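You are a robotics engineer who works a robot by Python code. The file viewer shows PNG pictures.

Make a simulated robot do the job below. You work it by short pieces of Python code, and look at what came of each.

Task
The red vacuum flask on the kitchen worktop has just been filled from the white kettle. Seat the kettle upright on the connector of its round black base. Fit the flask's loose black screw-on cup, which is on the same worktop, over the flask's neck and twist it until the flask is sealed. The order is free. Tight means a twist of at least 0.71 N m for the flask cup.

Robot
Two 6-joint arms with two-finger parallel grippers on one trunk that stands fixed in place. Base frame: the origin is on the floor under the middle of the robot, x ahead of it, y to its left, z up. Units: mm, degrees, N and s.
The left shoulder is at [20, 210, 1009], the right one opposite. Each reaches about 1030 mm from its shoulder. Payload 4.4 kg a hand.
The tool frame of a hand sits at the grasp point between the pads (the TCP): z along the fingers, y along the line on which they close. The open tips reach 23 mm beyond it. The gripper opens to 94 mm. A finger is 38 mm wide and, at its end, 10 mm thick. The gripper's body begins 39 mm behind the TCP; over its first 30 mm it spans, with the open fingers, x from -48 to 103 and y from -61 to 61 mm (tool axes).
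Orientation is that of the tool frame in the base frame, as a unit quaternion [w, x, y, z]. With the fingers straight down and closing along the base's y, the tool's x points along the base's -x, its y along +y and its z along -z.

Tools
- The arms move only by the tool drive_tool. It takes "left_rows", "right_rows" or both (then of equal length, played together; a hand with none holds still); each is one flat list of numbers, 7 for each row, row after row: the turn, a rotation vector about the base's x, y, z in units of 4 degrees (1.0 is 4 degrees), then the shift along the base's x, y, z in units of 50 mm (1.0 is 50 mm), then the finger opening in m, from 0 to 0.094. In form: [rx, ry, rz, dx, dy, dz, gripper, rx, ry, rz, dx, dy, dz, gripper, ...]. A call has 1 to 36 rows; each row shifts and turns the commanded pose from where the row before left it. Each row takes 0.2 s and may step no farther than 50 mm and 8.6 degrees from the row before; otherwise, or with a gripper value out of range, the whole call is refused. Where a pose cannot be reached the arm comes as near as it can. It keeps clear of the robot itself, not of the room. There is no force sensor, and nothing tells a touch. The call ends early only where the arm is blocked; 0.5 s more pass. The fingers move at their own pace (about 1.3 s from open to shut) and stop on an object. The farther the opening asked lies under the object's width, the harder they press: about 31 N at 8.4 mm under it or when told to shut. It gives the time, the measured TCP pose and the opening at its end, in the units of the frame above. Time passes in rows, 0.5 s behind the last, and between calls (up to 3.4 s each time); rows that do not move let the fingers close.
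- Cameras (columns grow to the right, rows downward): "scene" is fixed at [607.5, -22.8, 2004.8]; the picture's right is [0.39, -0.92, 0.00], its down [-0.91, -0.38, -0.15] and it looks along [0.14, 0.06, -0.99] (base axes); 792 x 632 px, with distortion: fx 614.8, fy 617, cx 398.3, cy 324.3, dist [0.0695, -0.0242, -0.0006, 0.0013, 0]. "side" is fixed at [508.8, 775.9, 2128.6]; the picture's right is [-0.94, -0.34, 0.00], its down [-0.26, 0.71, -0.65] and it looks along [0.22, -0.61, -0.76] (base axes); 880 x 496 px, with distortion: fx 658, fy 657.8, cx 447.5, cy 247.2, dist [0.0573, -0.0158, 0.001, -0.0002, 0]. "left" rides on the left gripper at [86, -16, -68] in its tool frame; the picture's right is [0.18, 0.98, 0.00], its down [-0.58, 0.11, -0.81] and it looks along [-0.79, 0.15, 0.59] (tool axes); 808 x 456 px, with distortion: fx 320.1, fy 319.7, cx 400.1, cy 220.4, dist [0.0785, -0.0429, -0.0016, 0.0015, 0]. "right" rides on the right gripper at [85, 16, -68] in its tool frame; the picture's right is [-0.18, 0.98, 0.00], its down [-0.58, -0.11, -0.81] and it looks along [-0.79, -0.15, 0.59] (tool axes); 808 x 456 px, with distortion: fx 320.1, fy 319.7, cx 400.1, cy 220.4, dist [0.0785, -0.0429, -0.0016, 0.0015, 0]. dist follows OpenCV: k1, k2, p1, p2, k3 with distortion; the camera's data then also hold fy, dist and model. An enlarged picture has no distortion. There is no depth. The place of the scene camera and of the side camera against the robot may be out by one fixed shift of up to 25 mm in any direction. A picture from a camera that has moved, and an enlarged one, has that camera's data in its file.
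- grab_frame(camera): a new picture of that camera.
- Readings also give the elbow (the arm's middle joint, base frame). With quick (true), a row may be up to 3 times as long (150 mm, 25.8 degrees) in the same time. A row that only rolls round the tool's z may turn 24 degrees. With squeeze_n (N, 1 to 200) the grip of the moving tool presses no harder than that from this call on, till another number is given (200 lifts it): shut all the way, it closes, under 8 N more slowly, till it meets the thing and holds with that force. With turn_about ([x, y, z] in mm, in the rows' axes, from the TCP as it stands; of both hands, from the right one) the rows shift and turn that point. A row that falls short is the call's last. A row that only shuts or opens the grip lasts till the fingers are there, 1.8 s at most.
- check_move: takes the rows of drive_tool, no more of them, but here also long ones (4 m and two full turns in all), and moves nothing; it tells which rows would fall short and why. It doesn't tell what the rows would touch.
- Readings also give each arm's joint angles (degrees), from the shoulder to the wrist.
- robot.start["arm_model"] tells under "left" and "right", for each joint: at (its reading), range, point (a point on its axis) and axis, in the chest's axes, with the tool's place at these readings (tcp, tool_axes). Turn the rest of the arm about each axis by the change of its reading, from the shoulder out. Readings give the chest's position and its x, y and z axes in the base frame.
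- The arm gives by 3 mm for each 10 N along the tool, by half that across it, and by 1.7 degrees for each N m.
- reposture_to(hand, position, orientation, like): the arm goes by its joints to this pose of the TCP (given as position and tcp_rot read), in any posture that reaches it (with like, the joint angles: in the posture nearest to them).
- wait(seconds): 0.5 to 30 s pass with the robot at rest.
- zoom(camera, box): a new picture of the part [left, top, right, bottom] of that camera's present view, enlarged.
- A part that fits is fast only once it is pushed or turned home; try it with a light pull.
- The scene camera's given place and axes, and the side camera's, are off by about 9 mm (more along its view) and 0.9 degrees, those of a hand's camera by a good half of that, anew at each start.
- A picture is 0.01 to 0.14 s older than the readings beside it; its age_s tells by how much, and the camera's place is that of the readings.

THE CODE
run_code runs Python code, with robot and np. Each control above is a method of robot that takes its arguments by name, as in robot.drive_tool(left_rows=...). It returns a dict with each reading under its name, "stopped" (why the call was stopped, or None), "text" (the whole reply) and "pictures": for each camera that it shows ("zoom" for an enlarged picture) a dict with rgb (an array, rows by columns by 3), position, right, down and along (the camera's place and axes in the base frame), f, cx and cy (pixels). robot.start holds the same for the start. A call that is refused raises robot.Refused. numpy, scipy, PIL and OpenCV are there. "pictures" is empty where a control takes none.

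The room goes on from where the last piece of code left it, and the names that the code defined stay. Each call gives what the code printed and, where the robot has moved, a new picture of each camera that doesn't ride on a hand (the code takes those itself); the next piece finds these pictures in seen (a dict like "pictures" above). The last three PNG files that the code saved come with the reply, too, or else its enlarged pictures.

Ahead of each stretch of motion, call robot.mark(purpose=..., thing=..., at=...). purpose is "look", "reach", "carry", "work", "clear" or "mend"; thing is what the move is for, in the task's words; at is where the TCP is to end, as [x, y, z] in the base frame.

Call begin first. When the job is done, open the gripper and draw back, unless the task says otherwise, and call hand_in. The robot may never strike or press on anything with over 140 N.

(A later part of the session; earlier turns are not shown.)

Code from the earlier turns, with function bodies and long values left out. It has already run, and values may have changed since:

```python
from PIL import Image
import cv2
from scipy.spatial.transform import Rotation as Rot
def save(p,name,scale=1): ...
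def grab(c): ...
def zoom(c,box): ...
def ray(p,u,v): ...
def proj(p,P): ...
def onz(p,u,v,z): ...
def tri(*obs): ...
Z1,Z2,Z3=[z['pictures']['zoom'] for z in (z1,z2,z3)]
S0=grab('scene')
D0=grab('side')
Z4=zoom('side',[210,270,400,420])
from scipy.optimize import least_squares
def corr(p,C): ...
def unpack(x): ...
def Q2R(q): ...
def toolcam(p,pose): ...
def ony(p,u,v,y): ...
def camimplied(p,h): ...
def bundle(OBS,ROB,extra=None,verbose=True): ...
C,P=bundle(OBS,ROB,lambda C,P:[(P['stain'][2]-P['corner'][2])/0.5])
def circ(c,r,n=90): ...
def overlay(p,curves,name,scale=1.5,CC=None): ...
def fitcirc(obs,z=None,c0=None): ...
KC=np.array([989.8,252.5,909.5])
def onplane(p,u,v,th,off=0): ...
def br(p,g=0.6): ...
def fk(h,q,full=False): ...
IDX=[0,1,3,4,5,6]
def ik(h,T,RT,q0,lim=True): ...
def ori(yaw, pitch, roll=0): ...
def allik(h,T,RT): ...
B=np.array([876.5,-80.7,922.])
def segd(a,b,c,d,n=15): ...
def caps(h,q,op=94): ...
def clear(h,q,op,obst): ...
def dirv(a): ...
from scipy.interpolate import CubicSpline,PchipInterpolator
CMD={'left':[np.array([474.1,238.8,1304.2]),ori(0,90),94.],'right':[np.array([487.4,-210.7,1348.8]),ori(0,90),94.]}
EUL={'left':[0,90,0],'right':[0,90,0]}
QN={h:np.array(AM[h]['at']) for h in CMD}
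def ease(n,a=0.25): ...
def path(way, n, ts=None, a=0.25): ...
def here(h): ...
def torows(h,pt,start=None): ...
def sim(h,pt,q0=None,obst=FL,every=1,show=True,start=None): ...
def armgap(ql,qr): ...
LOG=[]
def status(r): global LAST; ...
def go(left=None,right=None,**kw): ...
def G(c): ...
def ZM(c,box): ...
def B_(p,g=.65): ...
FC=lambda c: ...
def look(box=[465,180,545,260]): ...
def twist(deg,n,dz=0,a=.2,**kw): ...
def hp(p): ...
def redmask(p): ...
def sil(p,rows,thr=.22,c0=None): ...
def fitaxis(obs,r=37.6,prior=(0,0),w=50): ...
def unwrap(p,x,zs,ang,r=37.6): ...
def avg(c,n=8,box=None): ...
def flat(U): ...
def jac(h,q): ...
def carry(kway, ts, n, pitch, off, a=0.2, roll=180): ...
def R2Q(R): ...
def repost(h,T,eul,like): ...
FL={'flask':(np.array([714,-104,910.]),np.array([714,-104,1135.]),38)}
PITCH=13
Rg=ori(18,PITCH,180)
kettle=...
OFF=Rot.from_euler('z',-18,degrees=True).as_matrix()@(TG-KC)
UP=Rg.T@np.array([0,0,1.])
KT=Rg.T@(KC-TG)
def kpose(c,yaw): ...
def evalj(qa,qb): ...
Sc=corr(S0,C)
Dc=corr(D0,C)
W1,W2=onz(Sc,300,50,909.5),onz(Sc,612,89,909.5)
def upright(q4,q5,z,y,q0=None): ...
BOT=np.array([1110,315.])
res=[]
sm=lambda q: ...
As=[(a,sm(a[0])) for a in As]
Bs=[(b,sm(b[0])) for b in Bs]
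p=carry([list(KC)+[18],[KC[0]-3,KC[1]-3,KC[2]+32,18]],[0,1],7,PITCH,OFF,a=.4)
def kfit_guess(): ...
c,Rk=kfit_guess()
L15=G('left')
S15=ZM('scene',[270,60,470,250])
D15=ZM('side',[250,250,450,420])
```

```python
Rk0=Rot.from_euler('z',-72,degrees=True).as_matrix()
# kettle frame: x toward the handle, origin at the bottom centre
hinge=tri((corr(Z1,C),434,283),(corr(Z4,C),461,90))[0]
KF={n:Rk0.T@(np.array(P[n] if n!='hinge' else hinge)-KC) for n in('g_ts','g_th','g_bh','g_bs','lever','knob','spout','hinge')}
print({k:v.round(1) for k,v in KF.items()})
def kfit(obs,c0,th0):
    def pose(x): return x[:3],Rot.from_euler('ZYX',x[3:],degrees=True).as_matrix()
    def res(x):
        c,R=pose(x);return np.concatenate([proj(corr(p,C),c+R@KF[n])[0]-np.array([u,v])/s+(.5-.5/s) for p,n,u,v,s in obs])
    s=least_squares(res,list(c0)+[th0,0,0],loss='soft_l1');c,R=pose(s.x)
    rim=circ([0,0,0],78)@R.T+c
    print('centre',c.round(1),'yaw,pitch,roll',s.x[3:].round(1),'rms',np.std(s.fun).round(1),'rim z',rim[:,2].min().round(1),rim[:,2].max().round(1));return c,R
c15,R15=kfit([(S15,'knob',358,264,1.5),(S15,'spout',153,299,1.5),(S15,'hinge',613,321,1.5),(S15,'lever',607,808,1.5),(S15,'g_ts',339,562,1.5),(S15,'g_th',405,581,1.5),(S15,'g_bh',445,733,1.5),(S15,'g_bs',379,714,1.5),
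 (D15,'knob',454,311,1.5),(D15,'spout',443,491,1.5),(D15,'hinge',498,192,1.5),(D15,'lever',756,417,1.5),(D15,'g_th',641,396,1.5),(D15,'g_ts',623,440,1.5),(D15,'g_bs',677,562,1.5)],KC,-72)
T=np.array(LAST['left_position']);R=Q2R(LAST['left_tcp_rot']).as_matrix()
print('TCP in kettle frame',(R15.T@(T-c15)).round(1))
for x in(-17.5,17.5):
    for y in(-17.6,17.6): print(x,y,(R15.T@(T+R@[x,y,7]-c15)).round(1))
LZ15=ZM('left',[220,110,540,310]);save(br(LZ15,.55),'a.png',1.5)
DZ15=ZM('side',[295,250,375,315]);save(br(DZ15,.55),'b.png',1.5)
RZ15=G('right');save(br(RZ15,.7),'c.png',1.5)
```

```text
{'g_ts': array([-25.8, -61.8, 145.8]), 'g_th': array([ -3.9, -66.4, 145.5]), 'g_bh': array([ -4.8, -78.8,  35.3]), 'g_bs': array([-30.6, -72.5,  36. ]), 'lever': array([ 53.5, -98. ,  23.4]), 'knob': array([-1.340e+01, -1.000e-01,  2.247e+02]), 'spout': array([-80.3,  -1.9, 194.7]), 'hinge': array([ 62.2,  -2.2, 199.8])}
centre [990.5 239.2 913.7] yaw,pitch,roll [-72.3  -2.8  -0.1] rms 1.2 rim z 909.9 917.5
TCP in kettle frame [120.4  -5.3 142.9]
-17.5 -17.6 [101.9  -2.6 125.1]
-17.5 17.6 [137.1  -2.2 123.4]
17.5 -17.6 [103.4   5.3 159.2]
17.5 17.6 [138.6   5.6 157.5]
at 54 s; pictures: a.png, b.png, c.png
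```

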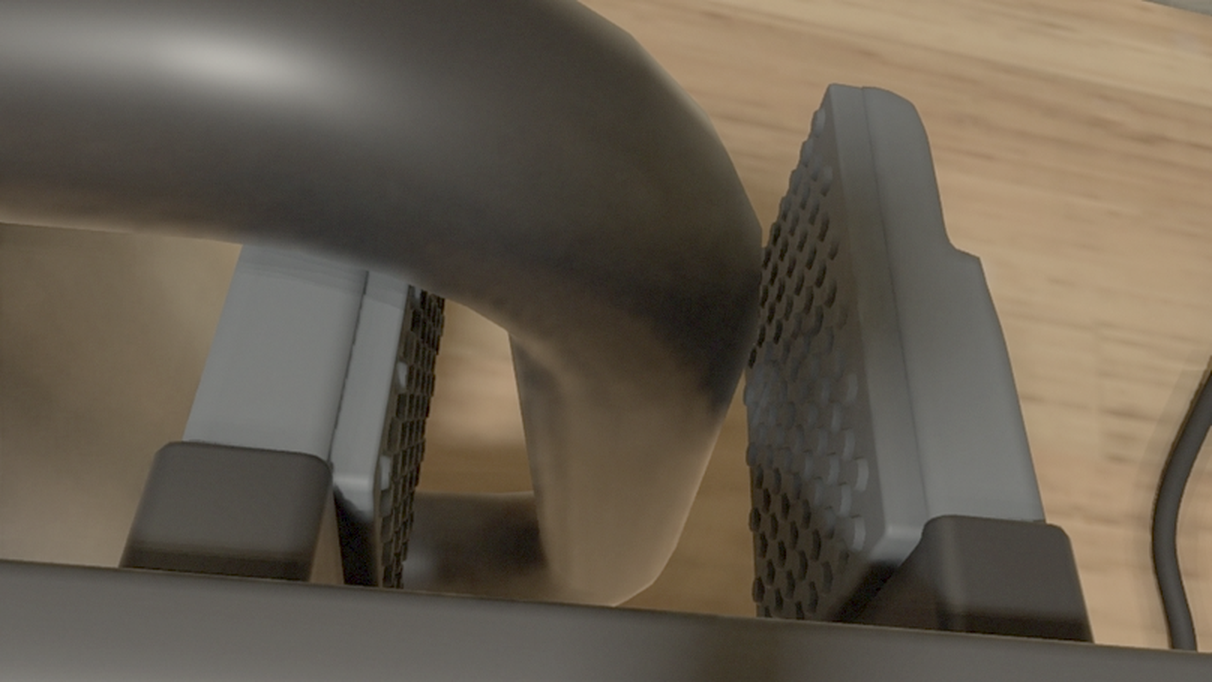

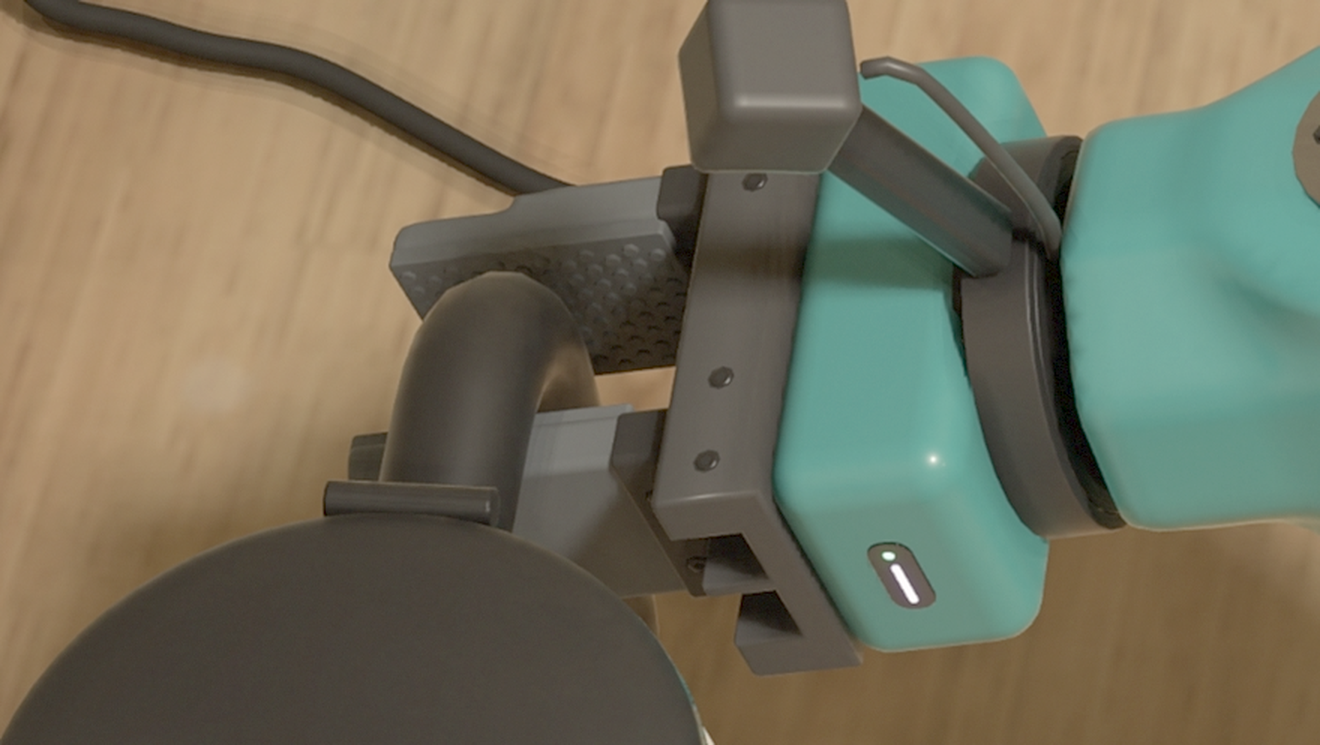

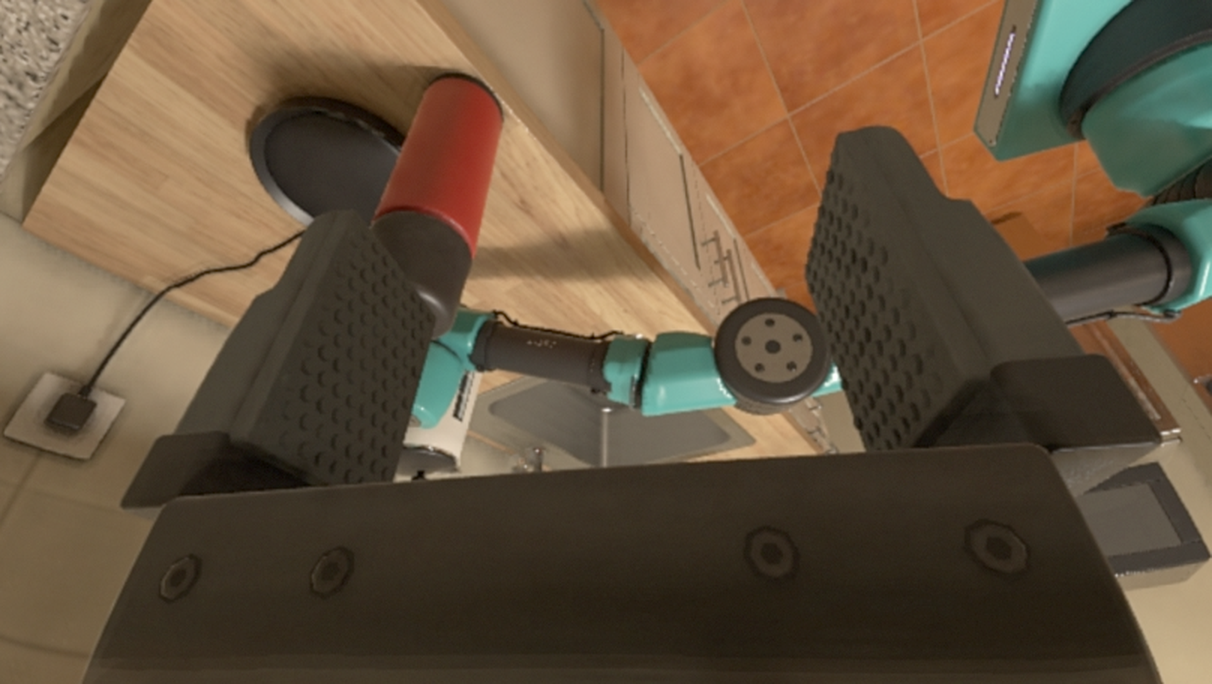

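```python
r=robot.wait(seconds=1.5);status(r)
LZ16=ZM('left',[220,110,540,310]);DZ16=ZM('side',[295,250,375,315])
d=lambda a,b:np.clip(128+3*(br(a,.55).astype(float)-br(b,.55)),0,255).astype(np.uint8)
save(d(LZ16,LZ15),'a.png');save(d(DZ16,DZ15),'b.png')
SZ=ZM('scene',[275,90,335,150]);DZ=ZM('side',[275,320,335,375])
Image.fromarray(np.hstack([br(SZ,.6)[:497],br(DZ,.6)[:497]])).save('c.png')
for x in LOG[-4:]: print(x['time'],x['left_position'],x['left_tcp_rot'],x['left_opening'],x['left_joint angles'])
```

```text
left [1020.9  129.  1060.6] off [ 2.1  0.  -3. ] [-2.13 -0.51  0.1 ] fk off [ 1.7  0.6 -2. ] [-2.09 -0.54  0.23] open 29.3 [  -9.    77.3   32.  -109.8   31.9  -80.3]
right [ 518.9 -228.8 1320.4] off [-1.1  1.2  0.4] [-0.01 -0.16  0.18] fk off [-0.4  0.6  0.6] [-0.   -0.08  0.18] open 93.8 [-24.   12.5  84.4 -18.3  91.4 -55.3]
t 55.6 stopped None
49.4 [945.1, 107.2, 1050.8] [-0.097, 0.774, 0.121, 0.614] 50.8 [-9.3, 62.0, 0.0, 66.9, -132.1, 42.7, -54.7]
52.1 [1021.8, 132.5, 1031.1] [-0.09, 0.773, 0.126, 0.616] 24.3 [-7.7, 78.2, 0.0, 33.8, -115.4, 31.7, -75.7]
53.9 [1020.0, 129.7, 1062.3] [-0.098, 0.772, 0.125, 0.615] 35.3 [-9.1, 76.9, 0.0, 32.8, -110.3, 32.6, -81.6]
55.6 [1020.9, 129.0, 1060.6] [-0.083, 0.772, 0.135, 0.616] 29.3 [-9.0, 77.3, 0.0, 32.0, -109.8, 31.9, -80.3]
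at 56 s; pictures: scene, side, a.png, b.png, c.png
```

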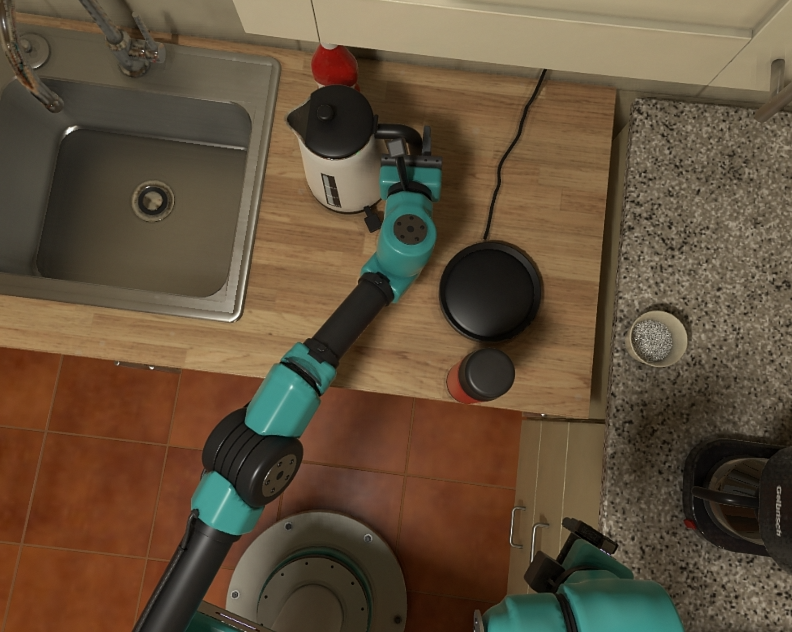

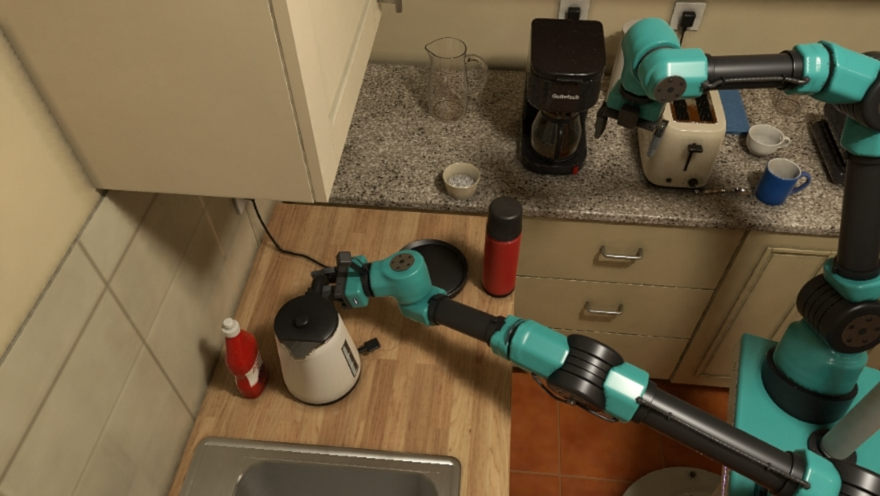

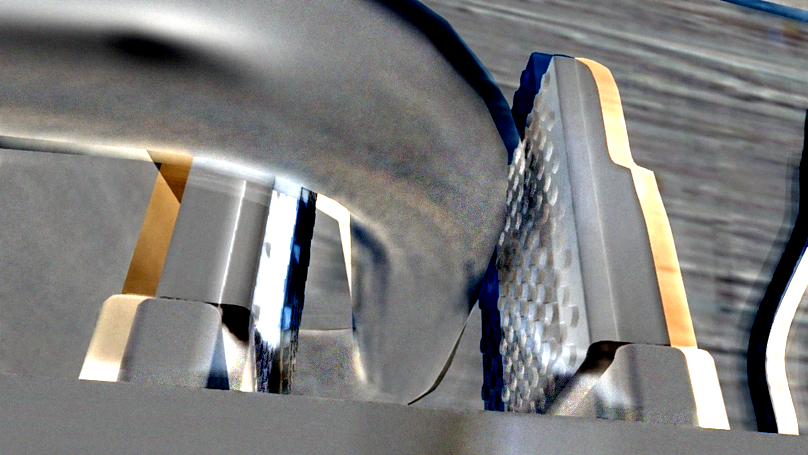

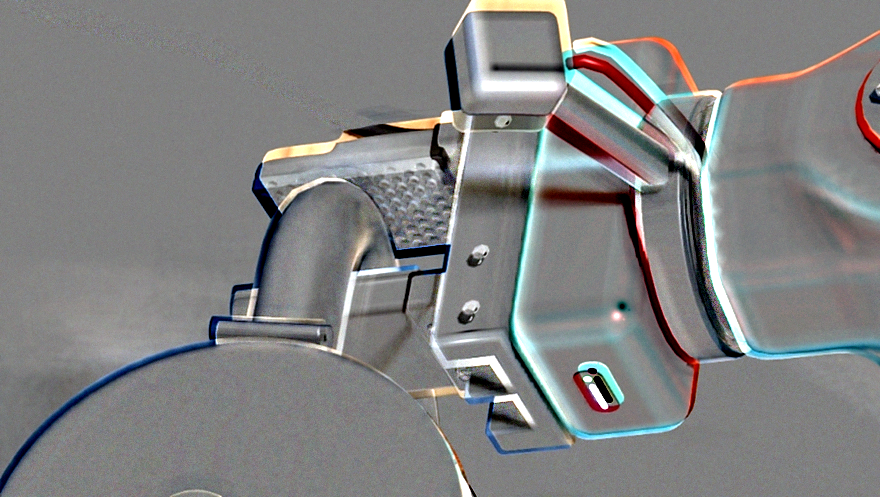

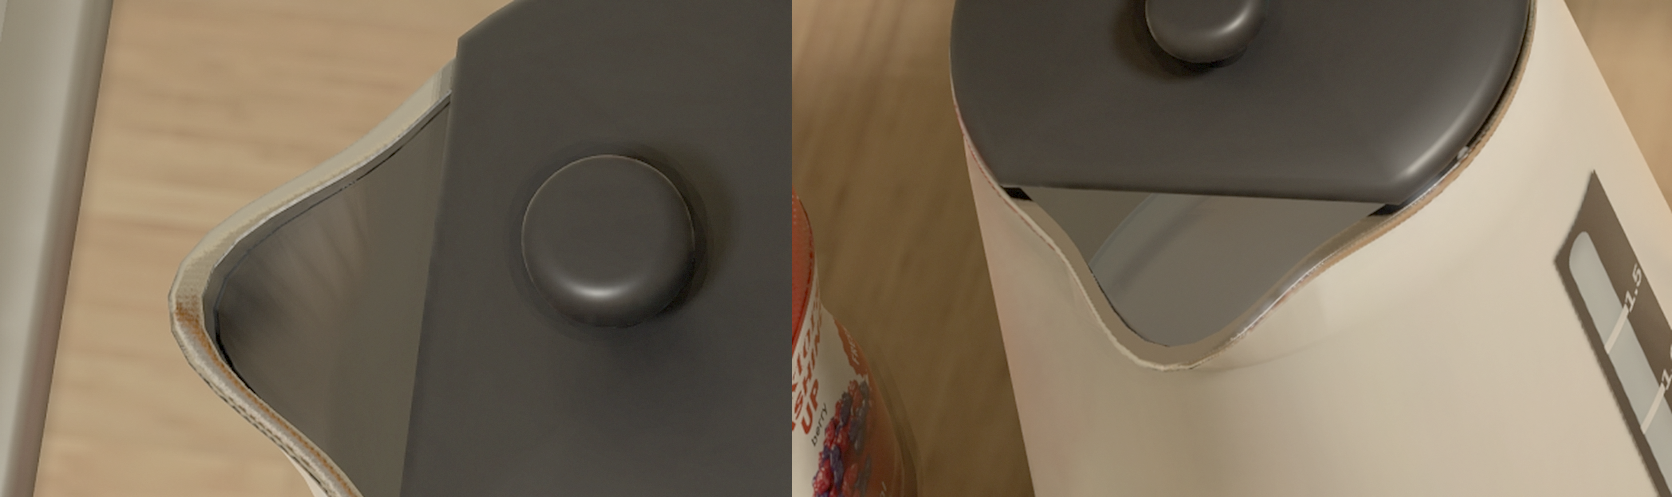

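```python
# template-free refinement: track textured patches from the reference views (known kettle pose) into new views
def gray(p): return cv2.cvtColor(br(p,.6),cv2.COLOR_RGB2GRAY).astype(np.float32)
S16=ZM('scene',[270,60,470,250]);D16=ZM('side',[250,250,450,420])
o15=[(S15,'knob',358,264),(S15,'spout',153,299),(S15,'hinge',613,321),(S15,'lever',607,808),(S15,'g_ts',339,562),(S15,'g_th',405,581),(S15,'g_bh',445,733),(S15,'g_bs',379,714),
 (D15,'knob',454,311),(D15,'spout',443,491),(D15,'hinge',498,192),(D15,'lever',756,417),(D15,'g_th',641,396),(D15,'g_ts',623,440),(D15,'g_bs',677,562)]
def track(obs,mp):
    out=[]
    for p,n,u,v in obs:
        q=mp[id(p)];a=np.array([[[u/1.5,v/1.5]]],np.float32)
        b,s,e=cv2.calcOpticalFlowPyrLK(gray(p).astype(np.uint8),gray(q).astype(np.uint8),a,None,winSize=(25,25),maxLevel=2)
        out.append((q,n,b[0,0,0]*1.5,b[0,0,1]*1.5,1.5))
    return out
c16,R16=kfit(track(o15,{id(S15):S16,id(D15):D16}),c15,-72)
T=np.array(LAST['left_position']);print('TCP in kettle frame',(R16.T@(T-c16)).round(1))
def kmodel(c,R):
    out=[circ([0,0,0],78),circ([0,0,195],60.6),np.array(list(KF.values()))]
    return [o@R.T+c for o in out]
overlay(B_(S16),kmodel(c16,R16),'b.png',1);overlay(B_(D16),kmodel(c16,R16),'c.png',1);save(br(LZ16,.55),'a.png')
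```

```text
centre [990.  238.1 913.2] yaw,pitch,roll [-72.4  -2.5  -0.8] rms 1.9 rim z 909.6 916.7
TCP in kettle frame [119.6  -5.6 142.4]
at 56 s; pictures: b.png, c.png, a.png
```

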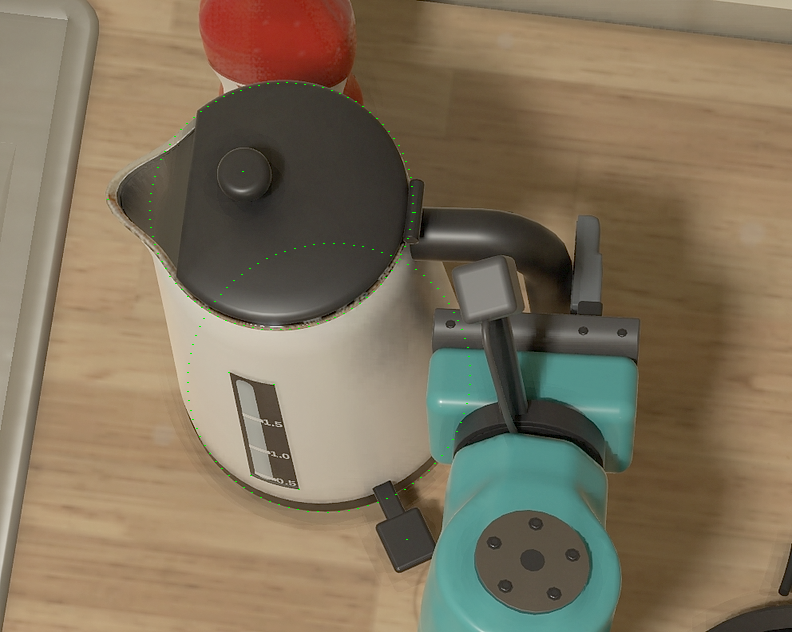

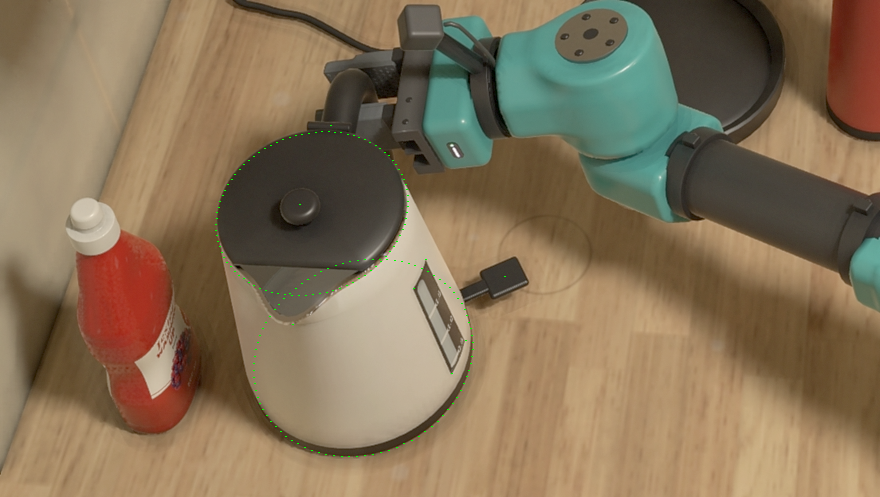

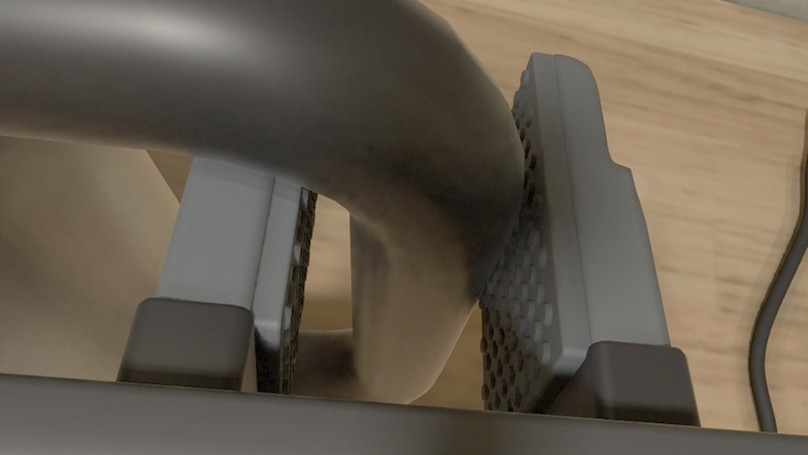

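```python
robot.mark(purpose='mend',thing="lift the kettle anew, hooked under its handle's top bend",at=[1016,127,1086])
def ori2(yaw,comp,pitch=None): return Rot.from_euler('ZX',[yaw,comp],degrees=True).as_matrix()@ori(0,PITCH if pitch is None else pitch,180)
def path2(way,n,ts=None,a=.3):
    # x,y,z,yaw,comp,pitch,opening
    W=np.array(way,float);ts=np.linspace(0,1,len(W)) if ts is None else ts
    X=PchipInterpolator(ts,W)(ease(n,a));return [(x[:3],ori2(*x[3:6]),x[6],x[3:6]) for x in X]
EUL['left']=[18,0,PITCH]
r=go(left=path2([here('left'),[1016,127,1086,18,2.5,PITCH,0]],6,a=.4))
S17=ZM('scene',[270,60,470,250]);D17=ZM('side',[250,250,450,420]);LZ17=ZM('left',[220,110,540,310])
c17,R17=kfit(track(o15,{id(S15):S17,id(D15):D17}),c15,-72)
T=np.array(LAST['left_position']);print('TCP in kettle frame',(R17.T@(T-c17)).round(1))
overlay(B_(S17),kmodel(c17,R17),'b.png',1);overlay(B_(D17),kmodel(c17,R17),'c.png',1);save(br(LZ17,.55),'a.png')
```

```text
left [1015.6  125.7 1086.1] off [-0.4 -1.3  0.1] [-0.09 -0.01  0.07] fk off [-0.1 -0.9 -0.5] [-0.11 -0.19  0.02] open 29.3 [ -10.1   75.8   32.5 -107.8   33.4  -86.8]
right [ 518.9 -228.8 1320.4] off [-1.1  1.2  0.4] [-0.01 -0.16  0.18] fk off [-0.4  0.6  0.6] [-0.   -0.08  0.18] open 93.8 [-24.   12.5  84.4 -18.3  91.4 -55.3]
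t 57.6 stopped None
centre [978.8 245.6 946.1] yaw,pitch,roll [-71.2   2.2  -1.2] rms 4.2 rim z 942.6 949.5
TCP in kettle frame [119.8  -6.7 144.7]
at 58 s; pictures: scene, side, b.png, c.png, a.png
```

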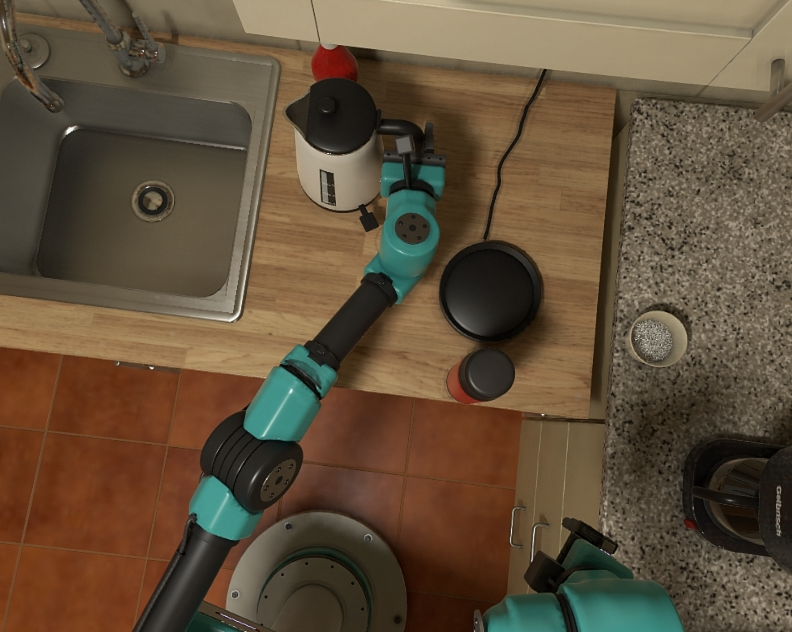

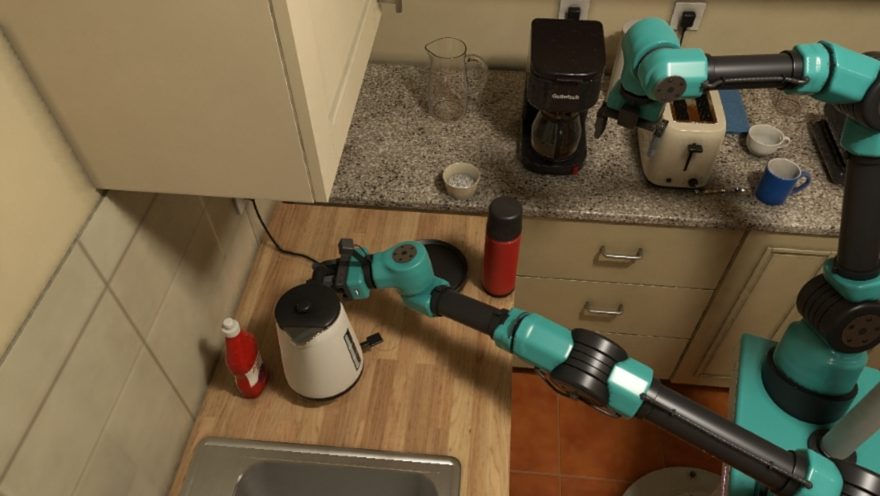

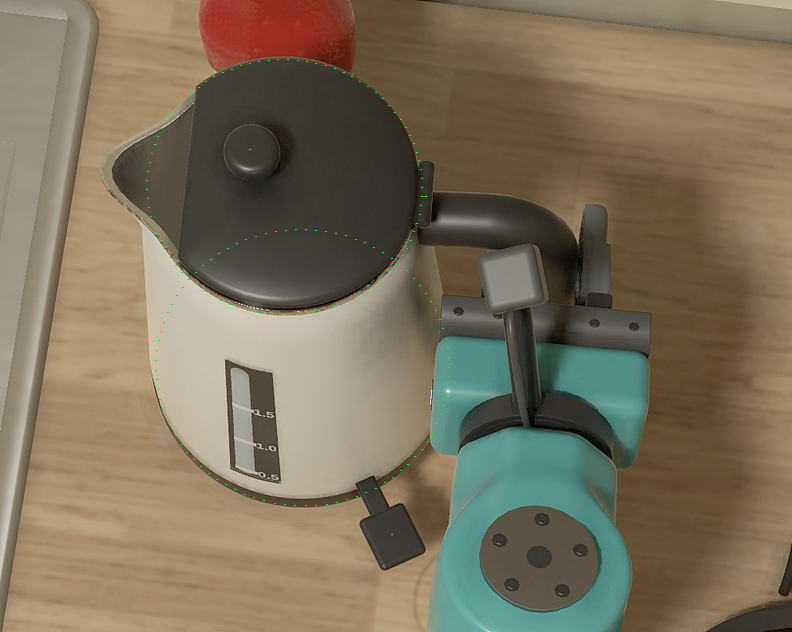

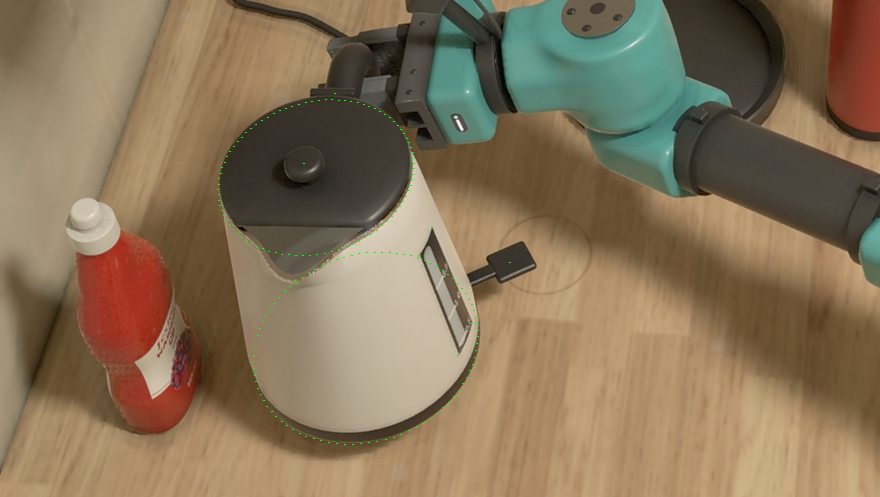

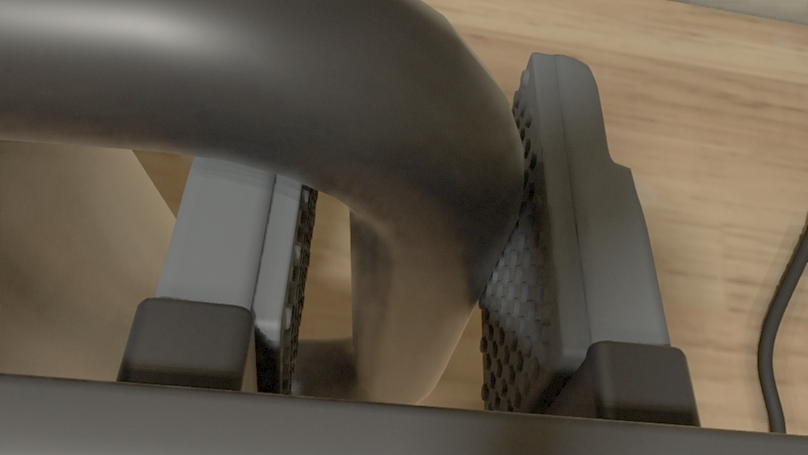

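```python
o17=[(S17,'knob',251,150,1),(S17,'spout',102,173,1),(S17,'hinge',426,194,1),(S17,'lever',393,537,1),(S17,'g_ts',225,359,1),(S17,'g_th',273,372,1),(S17,'g_bh',281,484,1),(S17,'g_bs',230,471,1),
(D17,'knob',304,162,1),(D17,'spout',297,284,1),(D17,'hinge',333,92,1),(D17,'lever',512,261,1),(D17,'g_th',431,229,1),(D17,'g_ts',420,257,1),(D17,'g_bs',459,352,1)]
c17,R17=kfit(o17,c17,-72)
T=np.array(LAST['left_position']);R=Q2R(LAST['left_tcp_rot']).as_matrix()
KT=R.T@(c17-T);KR=R.T@R17;UP=KR[:,2];print(KT.round(1),UP.round(3))
s=least_squares(lambda x:(ori2(0,*x)@UP)[:2],[0,13]);COMP,PIT=s.x;print(COMP,PIT)
def kp(c,yaw):
    R=ori2(yaw,COMP,PIT);return np.array(c,float)-R@KT,R
def carry2(kway,ts,n,a=.25,op=0.):
    X=PchipInterpolator(ts,np.array(kway,float))(ease(n,a))
    return [kp(x[:3],x[3])+(op,np.array([x[3],COMP,PIT])) for x in X]
qa,ka,ya,_=upright(-116,24,958,175);qb,kb,yb,_=upright(-106,-35,960,60)
print(qa.round(1),ka.round(),ya,sm(qa));print(qb.round(1),kb.round(),yb,sm(qb));print(evalj(qa,qb).round(1))
for yaw in(-112,-116,-120,-124):
    T2,R2=kp([B[0],B[1],922],yaw);q,e=ik('left',T2,R2,[-4,69,0,42,-130,-99,-112]);print(yaw,T2.round(),q.round()[IDX],round(e,1),round(sm(q),2),clear('left',q,56,FL))
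```

```text
centre [977.3 244.3 945.9] yaw,pitch,roll [-71.2   2.1  -1.8] rms 1.2 rim z 942.1 949.7
[-141.5 -118.6   33.1] [ 0.981 -0.006 -0.194]
0.32378642120615886 11.158035383206622
[ -12.    74.     0.    36.1 -116.    24.   -79.1] [1005.  175.  958.] 6.194435368425067 0.13030718855262322
[  -7.5   70.     0.    40.9 -106.   -35.  -104.1] [1055.   60.  960.] -49.97124829284342 0.13856333719243635
[[ 1.0048e+03  1.7500e+02  9.5800e+02  6.2000e+00  0.0000e+00]
 [ 1.0135e+03  1.6780e+02  9.5410e+02  7.0000e-01  1.7000e+00]
 [ 1.0218e+03  1.5950e+02  9.5080e+02 -4.8000e+00  3.0000e+00]
 [ 1.0294e+03  1.5010e+02  9.4820e+02 -1.0500e+01  3.9000e+00]
 [ 1.0362e+03  1.3970e+02  9.4640e+02 -1.6200e+01  4.5000e+00]
 [ 1.0422e+03  1.2830e+02  9.4560e+02 -2.2000e+01  4.7000e+00]
 [ 1.0472e+03  1.1590e+02  9.4580e+02 -2.7700e+01  4.5000e+00]
 [ 1.0512e+03  1.0270e+02  9.4730e+02 -3.3400e+01  3.9000e+00]
 [ 1.0539e+03  8.8900e+01  9.5010e+02 -3.9000e+01  3.0000e+00]
 [ 1.0553e+03  7.4600e+01  9.5430e+02 -4.4600e+01  1.7000e+00]
 [ 1.0553e+03  6.0000e+01  9.6000e+02 -5.0000e+01  0.0000e+00]]
-112 [ 768.  -31. 1067.] [  -5.   67.   52. -125.  -92. -116.] 0.0 0.32 {'flask': (26, 'f1'), 'table': (81, 'knuckle')}
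-116 [ 771.  -24. 1067.] [  -4.   70.   43. -127.  -98. -113.] 0.0 0.25 {'flask': (37, 'f1'), 'table': (79, 'knuckle')}
-120 [ 776.  -17. 1067.] [  -4.   77.   29. -127. -107. -108.] 0.0 0.11 {'flask': (48, 'f1'), 'table': (77, 'knuckle')}
-124 [ 780.  -10. 1067.] [  -4.   81.   19. -126. -112. -105.] 9.3 0.0 {'flask': (55, 'f2'), 'table': (75, 'knuckle')}
at 58 s; pictures: none, as the robot has not moved
```

```python
robot.mark(purpose='carry',thing="the white kettle to its round black base",at=[770,-26,1067])
Ta,Ra=kp(ka,ya);Tb,Rb=kp(kb,yb)
p1=path2([here('left'),list(Ta)+[ya,COMP,PIT,0]],8,a=.4)
q1=sim('left',p1,every=2)
p3=carry2([list(kb)+[yb],[975,-15,958,-83],[B[0],B[1],946,-115]],[0,.48,1],22,a=.25)
q3=sim('left',p3,qb,every=3,start=[Tb,Rb])
ck=robot.check_move(left_rows=torows('left',p1))['text'];print(ck)
if 'every row' in ck:
    r=go(left=p1)
    if not r['stopped'] and abs(r['left_opening']-29.3)<1.5:
        r=robot.reposture_to(hand='left',position=[float(x) for x in Tb],orientation=R2Q(Rb),like=[float(x) for x in qb])
        CMD['left'][0]=Tb;CMD['left'][1]=Rb;EUL['left']=[yb,COMP,PIT];status(r)
        LZ18=ZM('left',[220,110,540,310]);save(br(LZ18,.55),'a.png')
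```

```text
0 [1016.  125. 1087.] [ -10.   76.   33. -108.   33.  -87.] e0.0 dq0 {'flask': (122, 'fore'), 'table': (100, 'knuckle')}
2 [1015.  106. 1091.] [ -11.   75.   35. -110.   31.  -84.] e0.0 dq2 {'flask': (116, 'fore'), 'table': (103, 'knuckle')}
4 [1014.   77. 1098.] [ -11.   74.   36. -114.   27.  -81.] e0.0 dq2 {'flask': (106, 'fore'), 'table': (108, 'knuckle')}
6 [1013.   58. 1102.] [ -12.   74.   36. -116.   24.  -79.] e0.0 dq1 {'flask': (99, 'knuckle'), 'table': (111, 'knuckle')}
7 [1013.   56. 1103.] [ -12.   74.   36. -116.   24.  -79.] e0.0 dq0 {'flask': (98, 'knuckle'), 'table': (111, 'knuckle')}
max step 2.5 15.2
0 [ 959.  -13. 1105.] [  -8.   70.   41. -106.  -35. -104.] e0.0 dq0 {'flask': (146, 'bodyA'), 'table': (114, 'knuckle')}
3 [ 939.  -17. 1104.] [  -7.   68.   46. -106.  -41. -107.] e0.0 dq3 {'flask': (135, 'bodyA'), 'table': (115, 'knuckle')}
6 [ 901.  -22. 1104.] [  -6.   65.   50. -109.  -52. -109.] e0.0 dq4 {'flask': (116, 'bodyA'), 'table': (115, 'knuckle')}
9 [ 864.  -24. 1103.] [  -5.   65.   51. -114.  -64. -110.] e0.0 dq4 {'flask': (103, 'bodyA'), 'table': (114, 'knuckle')}
12 [ 830.  -25. 1101.] [  -5.   65.   49. -118.  -76. -110.] e0.0 dq4 {'flask': (72, 'f1'), 'table': (112, 'knuckle')}
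15 [ 800.  -25. 1097.] [  -5.   67.   47. -122.  -87. -111.] e0.0 dq4 {'flask': (47, 'f1'), 'table': (108, 'knuckle')}
18 [ 778.  -25. 1092.] [  -5.   68.   45. -125.  -95. -111.] e0.0 dq2 {'flask': (32, 'f1'), 'table': (104, 'knuckle')}
21 [ 770.  -26. 1091.] [  -5.   69.   44. -126.  -98. -112.] e0.0 dq0 {'flask': (29, 'f1'), 'table': (102, 'knuckle')}
max step 4.2 13.9
every row is in reach
left [1011.1   55.6 1100.7] off [-1.4 -0.1 -1.8] [ 0.07  0.54 -0.2 ] fk off [-0.6  0.4 -1. ] [ 0.02  0.57 -0.1 ] open 29.3 [ -12.1   73.8   36.4 -114.9   24.   -80.1]
right [ 518.9 -228.9 1320.4] off [-1.1  1.1  0.4] [-0.01 -0.16  0.18] fk off [-0.4  0.6  0.6] [-0.   -0.08  0.18] open 93.8 [-24.   12.5  84.4 -18.3  91.4 -55.3]
t 59.8 stopped None
Traceback (most recent call last):
  File "code49", line 12, in <module>
    r=robot.reposture_to(hand='left',position=[float(x) for x in Tb],orientation=R2Q(Rb),like=[float(x) for x in qb])
Refused: it found no way there; nothing moved
at 60 s; pictures: scene, side
```

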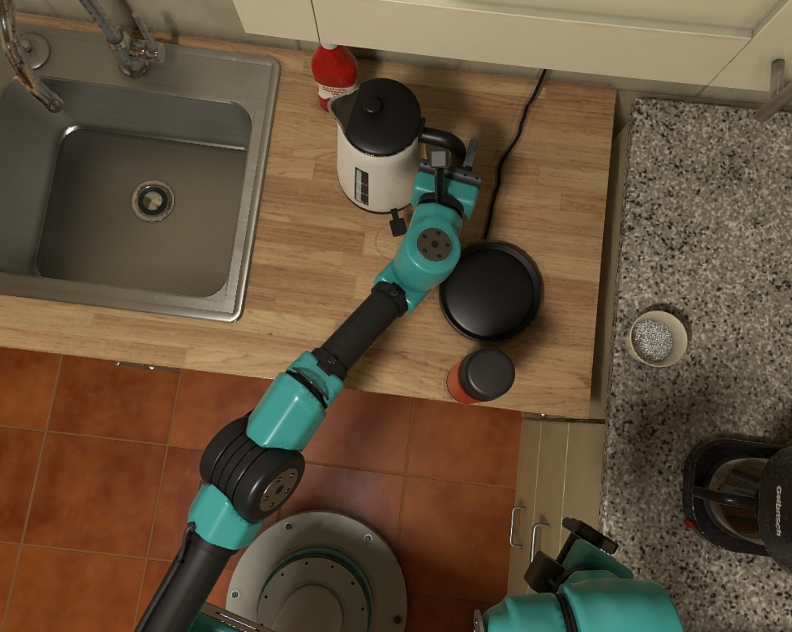

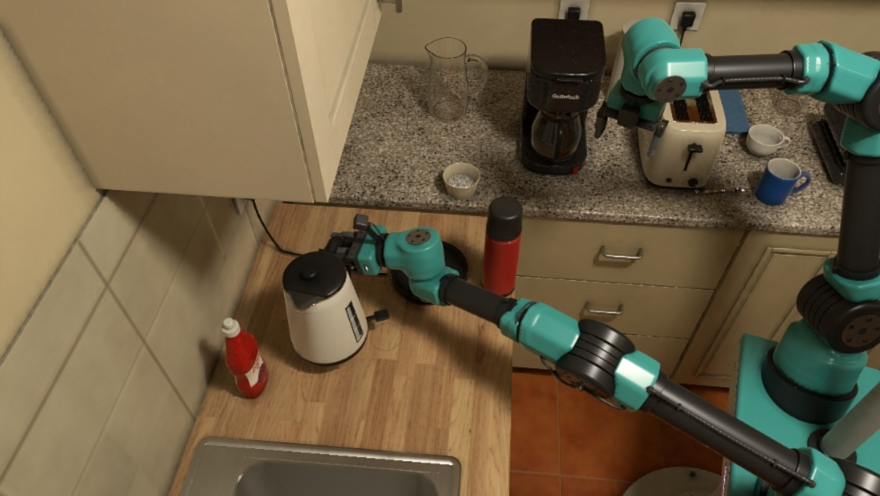

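```python
def jpath(q4s,q5s,zs,ys):
    out=[];qs=[];q=QN['left']
    for a,b,z,y in zip(q4s,q5s,zs,ys):
        q,k,yaw,e=upright(a,b,z,y,q);T,R=kp(k,yaw);out.append((T,R,0.,np.array([yaw,COMP,PIT])));qs.append(q)
    return out,qs
n=14;s=(np.arange(n)+1)/n
pj,qj=jpath(-116+10*s,24-59*s,958+2*s,175-115*s)
for p_,q in zip(pj,qj):print(p_[0].round(),round(p_[3][0]),q.round()[IDX],round(sm(q),3))
print(robot.check_move(left_rows=torows('left',pj))['text'])
print(robot.check_move(left_rows=torows('left',pj+p3))['text'])
p3d=carry2([list(ka)+[ya],[960,60,960,-50],[B[0],B[1],946,-115]],[0,.48,1],30,a=.2)
print(robot.check_move(left_rows=torows('left',p3d))['text'])
```

```text
[1016.   47. 1103.] 2 [ -12.   75.   34. -115.   20.  -81.] 0.105
[1018.   39. 1103.] -1 [ -12.   76.   32. -115.   16.  -83.] 0.082
[1020.   32. 1103.] -5 [ -11.   76.   31. -114.   11.  -84.] 0.063
[1020.   25. 1103.] -9 [ -11.   76.   30. -113.    7.  -86.] 0.046
[1019.   19. 1103.] -13 [ -11.   77.   29. -112.    3.  -87.] 0.031
[1017.   13. 1103.] -17 [ -11.   77.   29. -112.   -1.  -89.] 0.017
[1014.    8. 1104.] -21 [ -10.   77.   29. -111.   -6.  -91.] 0.004
[1011.    3. 1104.] -25 [ -10.   76.   29. -110.  -10.  -92.] 0.009
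[ 1.006e+03 -1.000e+00  1.104e+03] -29 [ -10.   76.   30. -110.  -14.  -94.] 0.024
[1000.   -5. 1104.] -33 [  -9.   75.   31. -109.  -18.  -96.] 0.04
[ 993.   -8. 1104.] -37 [  -9.   74.   33. -108.  -22.  -97.] 0.059
[ 984.  -10. 1104.] -41 [  -8.   73.   35. -107.  -27.  -99.] 0.082
[ 974.  -12. 1104.] -45 [  -8.   72.   37. -107.  -31. -102.] 0.108
[ 961.  -13. 1105.] -50 [  -8.   70.   41. -106.  -35. -104.] 0.139
every row is in reach
every row is in reach
left hand would fall short: row 7, 8, 9, 10, 11, 12, 13, 14, 15, 16, 17, 18, 19, 20, 21, 22, 23, 24, 25, 26 (row 7: joint 4 at its end (1 is at the shoulder); short by 7.0 mm and 3.0 degrees; another posture of the arm reaches the last pose)
at 60 s; pictures: scene, side
```

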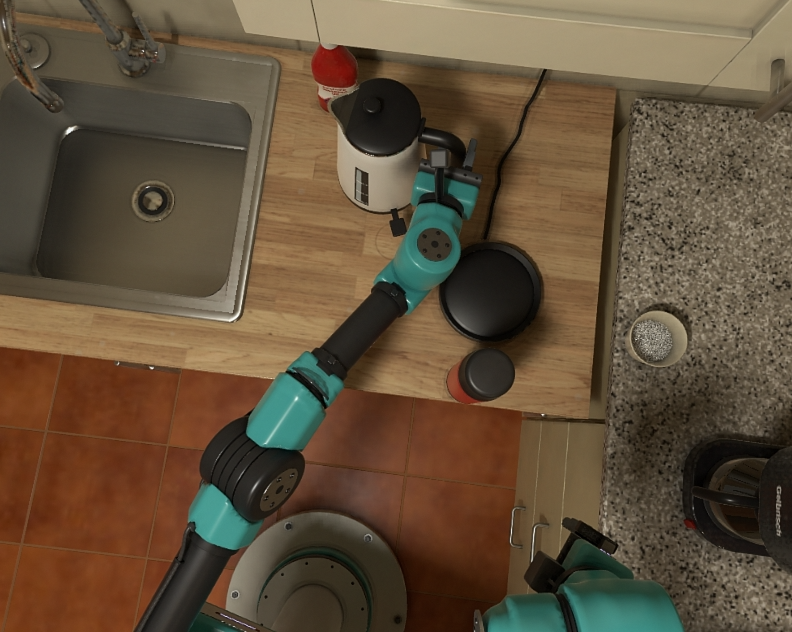

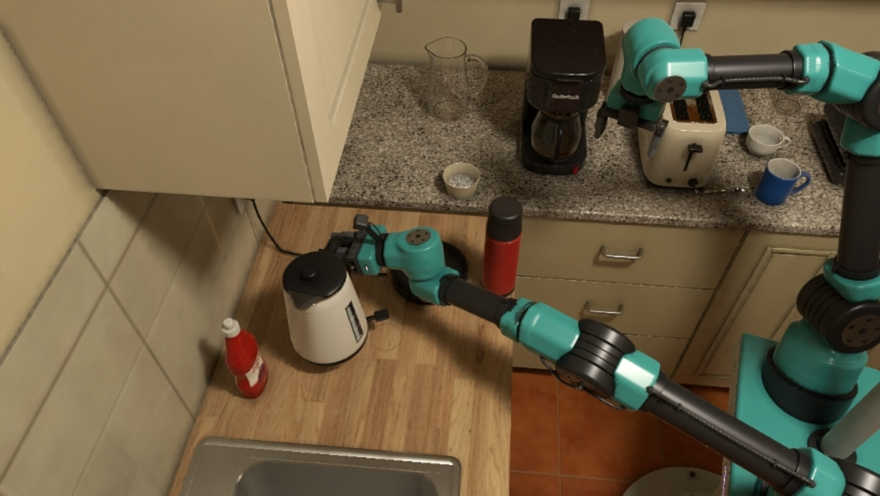

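```python
full=pj+p3
for i in(7,9,11,13,17,22,28,35):
    p_=full[i];print(i,round(p_[3][0]))
    for q in allik('left',p_[0],p_[1]):print('    ',np.array(q)[IDX],round(np.linalg.det(jac('left',np.array(q))),1),clear('left',q,30,FL))
# damped least squares tracking, as a controller might do it
def dls(pt,lam,it):
    q=QN['left'].copy();o=[];prev=CMD['left']
    for p_ in pt:
        for f in(.5,1):
            T=prev[0]+f*(p_[0]-prev[0]);R=Rot.from_rotvec(f*Rot.from_matrix(p_[1]@prev[1].T).as_rotvec()).as_matrix()@prev[1]
            for k in range(it):
                t,r_=fk('left',q);e=np.concatenate([(T-t)/200,Rot.from_matrix(R@r_.T).as_rotvec()]);J=jac('left',q)
                q[IDX]+=np.degrees(J.T@np.linalg.solve(J@J.T+lam**2*np.eye(6),e));q[4]=np.clip(q[4],-164,164);q[3]=max(q[3],2)
        prev=p_;o.append(q.copy())
    return np.array(o)
for lam,it in((.1,3),(.03,10)):
    o=dls(full,lam,it);print(lam);print(o[[3,6,8,10,13,17,22,28,35]][:,IDX].round().astype(int))
```

```text
7 -25
     [ -10.   76.   29. -112.  -10.  -91.] 0.1 {'flask': (132, 'fore'), 'table': (116, 'knuckle')}
9 -33
     [  -9.   75.   31. -109.  -18.  -95.] 0.7 {'flask': (145, 'fore'), 'table': (113, 'knuckle')}
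11 -41
     [  -8.   73.   35. -107.  -26.  -99.] 1.7 {'flask': (159, 'fore'), 'table': (111, 'knuckle')}
13 -50
     [  -8.   70.   41. -106.  -35. -104.] 3.3 {'flask': (147, 'bodyA'), 'table': (115, 'knuckle')}
17 -56
     [  -7.   68.   46. -106.  -41. -107.] 4.7 {'flask': (138, 'bodyA'), 'table': (107, 'knuckle')}
     [-12.  73.  15.  50.  49. 107.] -3.0 {'flask': (135, 'bodyA'), 'table': (167, 'knuckle')}
22 -76
     [  -6.   65.   51. -112.  -60. -110.] 7.5 {'flask': (101, 'f1'), 'table': (112, 'knuckle')}
     [-10.  69.  24.  58.  67.  96.] -6.3 {'flask': (104, 'f1'), 'table': (152, 'knuckle')}
28 -100
     [  -5.   66.   48. -121.  -83. -110.] 8.2 {'flask': (45, 'f1'), 'table': (112, 'knuckle')}
     [-10.  70.  21.  59.  91.  92.] -5.8 {'flask': (45, 'f1'), 'table': (157, 'knuckle')}
35 -115
     [  -5.   69.   44. -126.  -98. -112.] 7.4 {'flask': (30, 'f1'), 'table': (96, 'knuckle')}
     [-10.  73.  16.  60. 106.  91.] -4.2 {'flask': (36, 'f1'), 'table': (146, 'knuckle')}
0.1
[[ -11   76   30 -113    7  -86]
 [ -10   77   29 -113   -6  -88]
 [  -9   76   29 -113  -14  -91]
 [  -9   74   32 -109  -22  -96]
 [  -8   70   41 -106  -35 -104]
 [  -7   68   46 -106  -41 -107]
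 [  -6   65   51 -112  -60 -110]
 [  -5   66   48 -121  -83 -110]
 [  -5   69   44 -126  -98 -112]]
0.03
[[ -11   77   30 -113    7  -86]
 [ -10   77   29 -111   -5  -91]
 [ -10   76   30 -110  -14  -93]
 [  -9   74   33 -108  -22  -97]
 [  -8   70   41 -106  -35 -104]
 [  -7   68   46 -106  -41 -107]
 [  -6   65   51 -112  -60 -110]
 [  -5   66   48 -121  -83 -110]
 [  -5   69   44 -126  -98 -112]]
at 60 s; pictures: none, as the robot has not moved
```

```python
keys=[list(ka)+[ya]]+[list(p_[0]+p_[1]@KT)+[p_[3][0]] for p_ in pj]+[[1025,22,959.5,-64],[975,-17,957,-83],[B[0],B[1],946,-115]]
K=np.array(keys);ts=(K[0,3]-K[:,3])/(K[0,3]-K[-1,3])
pc=carry2(K,ts,36,a=.22)
o=dls(pc,.05,5);print(o[::4][:,IDX].round().astype(int),min(clear('left',q,30,FL)['flask'] for q in o))
ck=robot.check_move(left_rows=torows('left',pc))['text'];print(ck)
if 'every row' in ck:
    robot.mark(purpose='carry',thing="the white kettle to its round black base",at=[770,-26,1067])
    r=go(left=pc)
    T=np.array(LAST['left_position']);R=Q2R(LAST['left_tcp_rot']).as_matrix();c19,R19=T+R@KT,R@KR;print(c19)
    BASE=[circ([B[0],B[1],930.8],90.3)]
    S19=ZM('scene',[400,200,600,400]);D19=ZM('side',[350,160,540,330]);L19=G('left')
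    overlay(B_(S19),kmodel(c19,R19)+BASE,'b.png');overlay(B_(D19),kmodel(c19,R19)+BASE,'c.png');overlay(B_(L19),kmodel(c19,R19)+BASE,'a.png')
```

```text
[[ -12   74   36 -116   24  -79]
 [ -12   76   32 -114   16  -83]
 [ -11   77   29 -112    0  -89]
 [  -9   75   31 -109  -18  -95]
 [  -8   70   41 -106  -35 -104]
 [  -7   66   49 -109  -51 -108]
 [  -5   65   51 -115  -68 -110]
 [  -5   66   48 -121  -85 -111]
 [  -5   68   45 -125  -95 -112]] (32, 'f1')
every row is in reach
left [ 768.7  -25.4 1090.3] off [-1.7  0.2 -0.2] [ 0.17  0.13 -0.14] fk off [-1.5  1.2  0.2] [ 0.2   0.05 -0.03] open 29.4 [  -4.9   68.1   44.7 -126.2  -97.5 -112.1]
right [ 519.2 -229.  1320.3] off [-0.8  1.   0.3] [-0.01 -0.16  0.18] fk off [0.2 0.8 0. ] [-0.13 -0.03  0.21] open 93.8 [-24.   12.6  84.4 -18.4  91.4 -55.3]
t 68.0 stopped None
[874.29512278 -80.35172718 945.36535625]
at 68 s; pictures: scene, side, b.png, c.png, a.png
```

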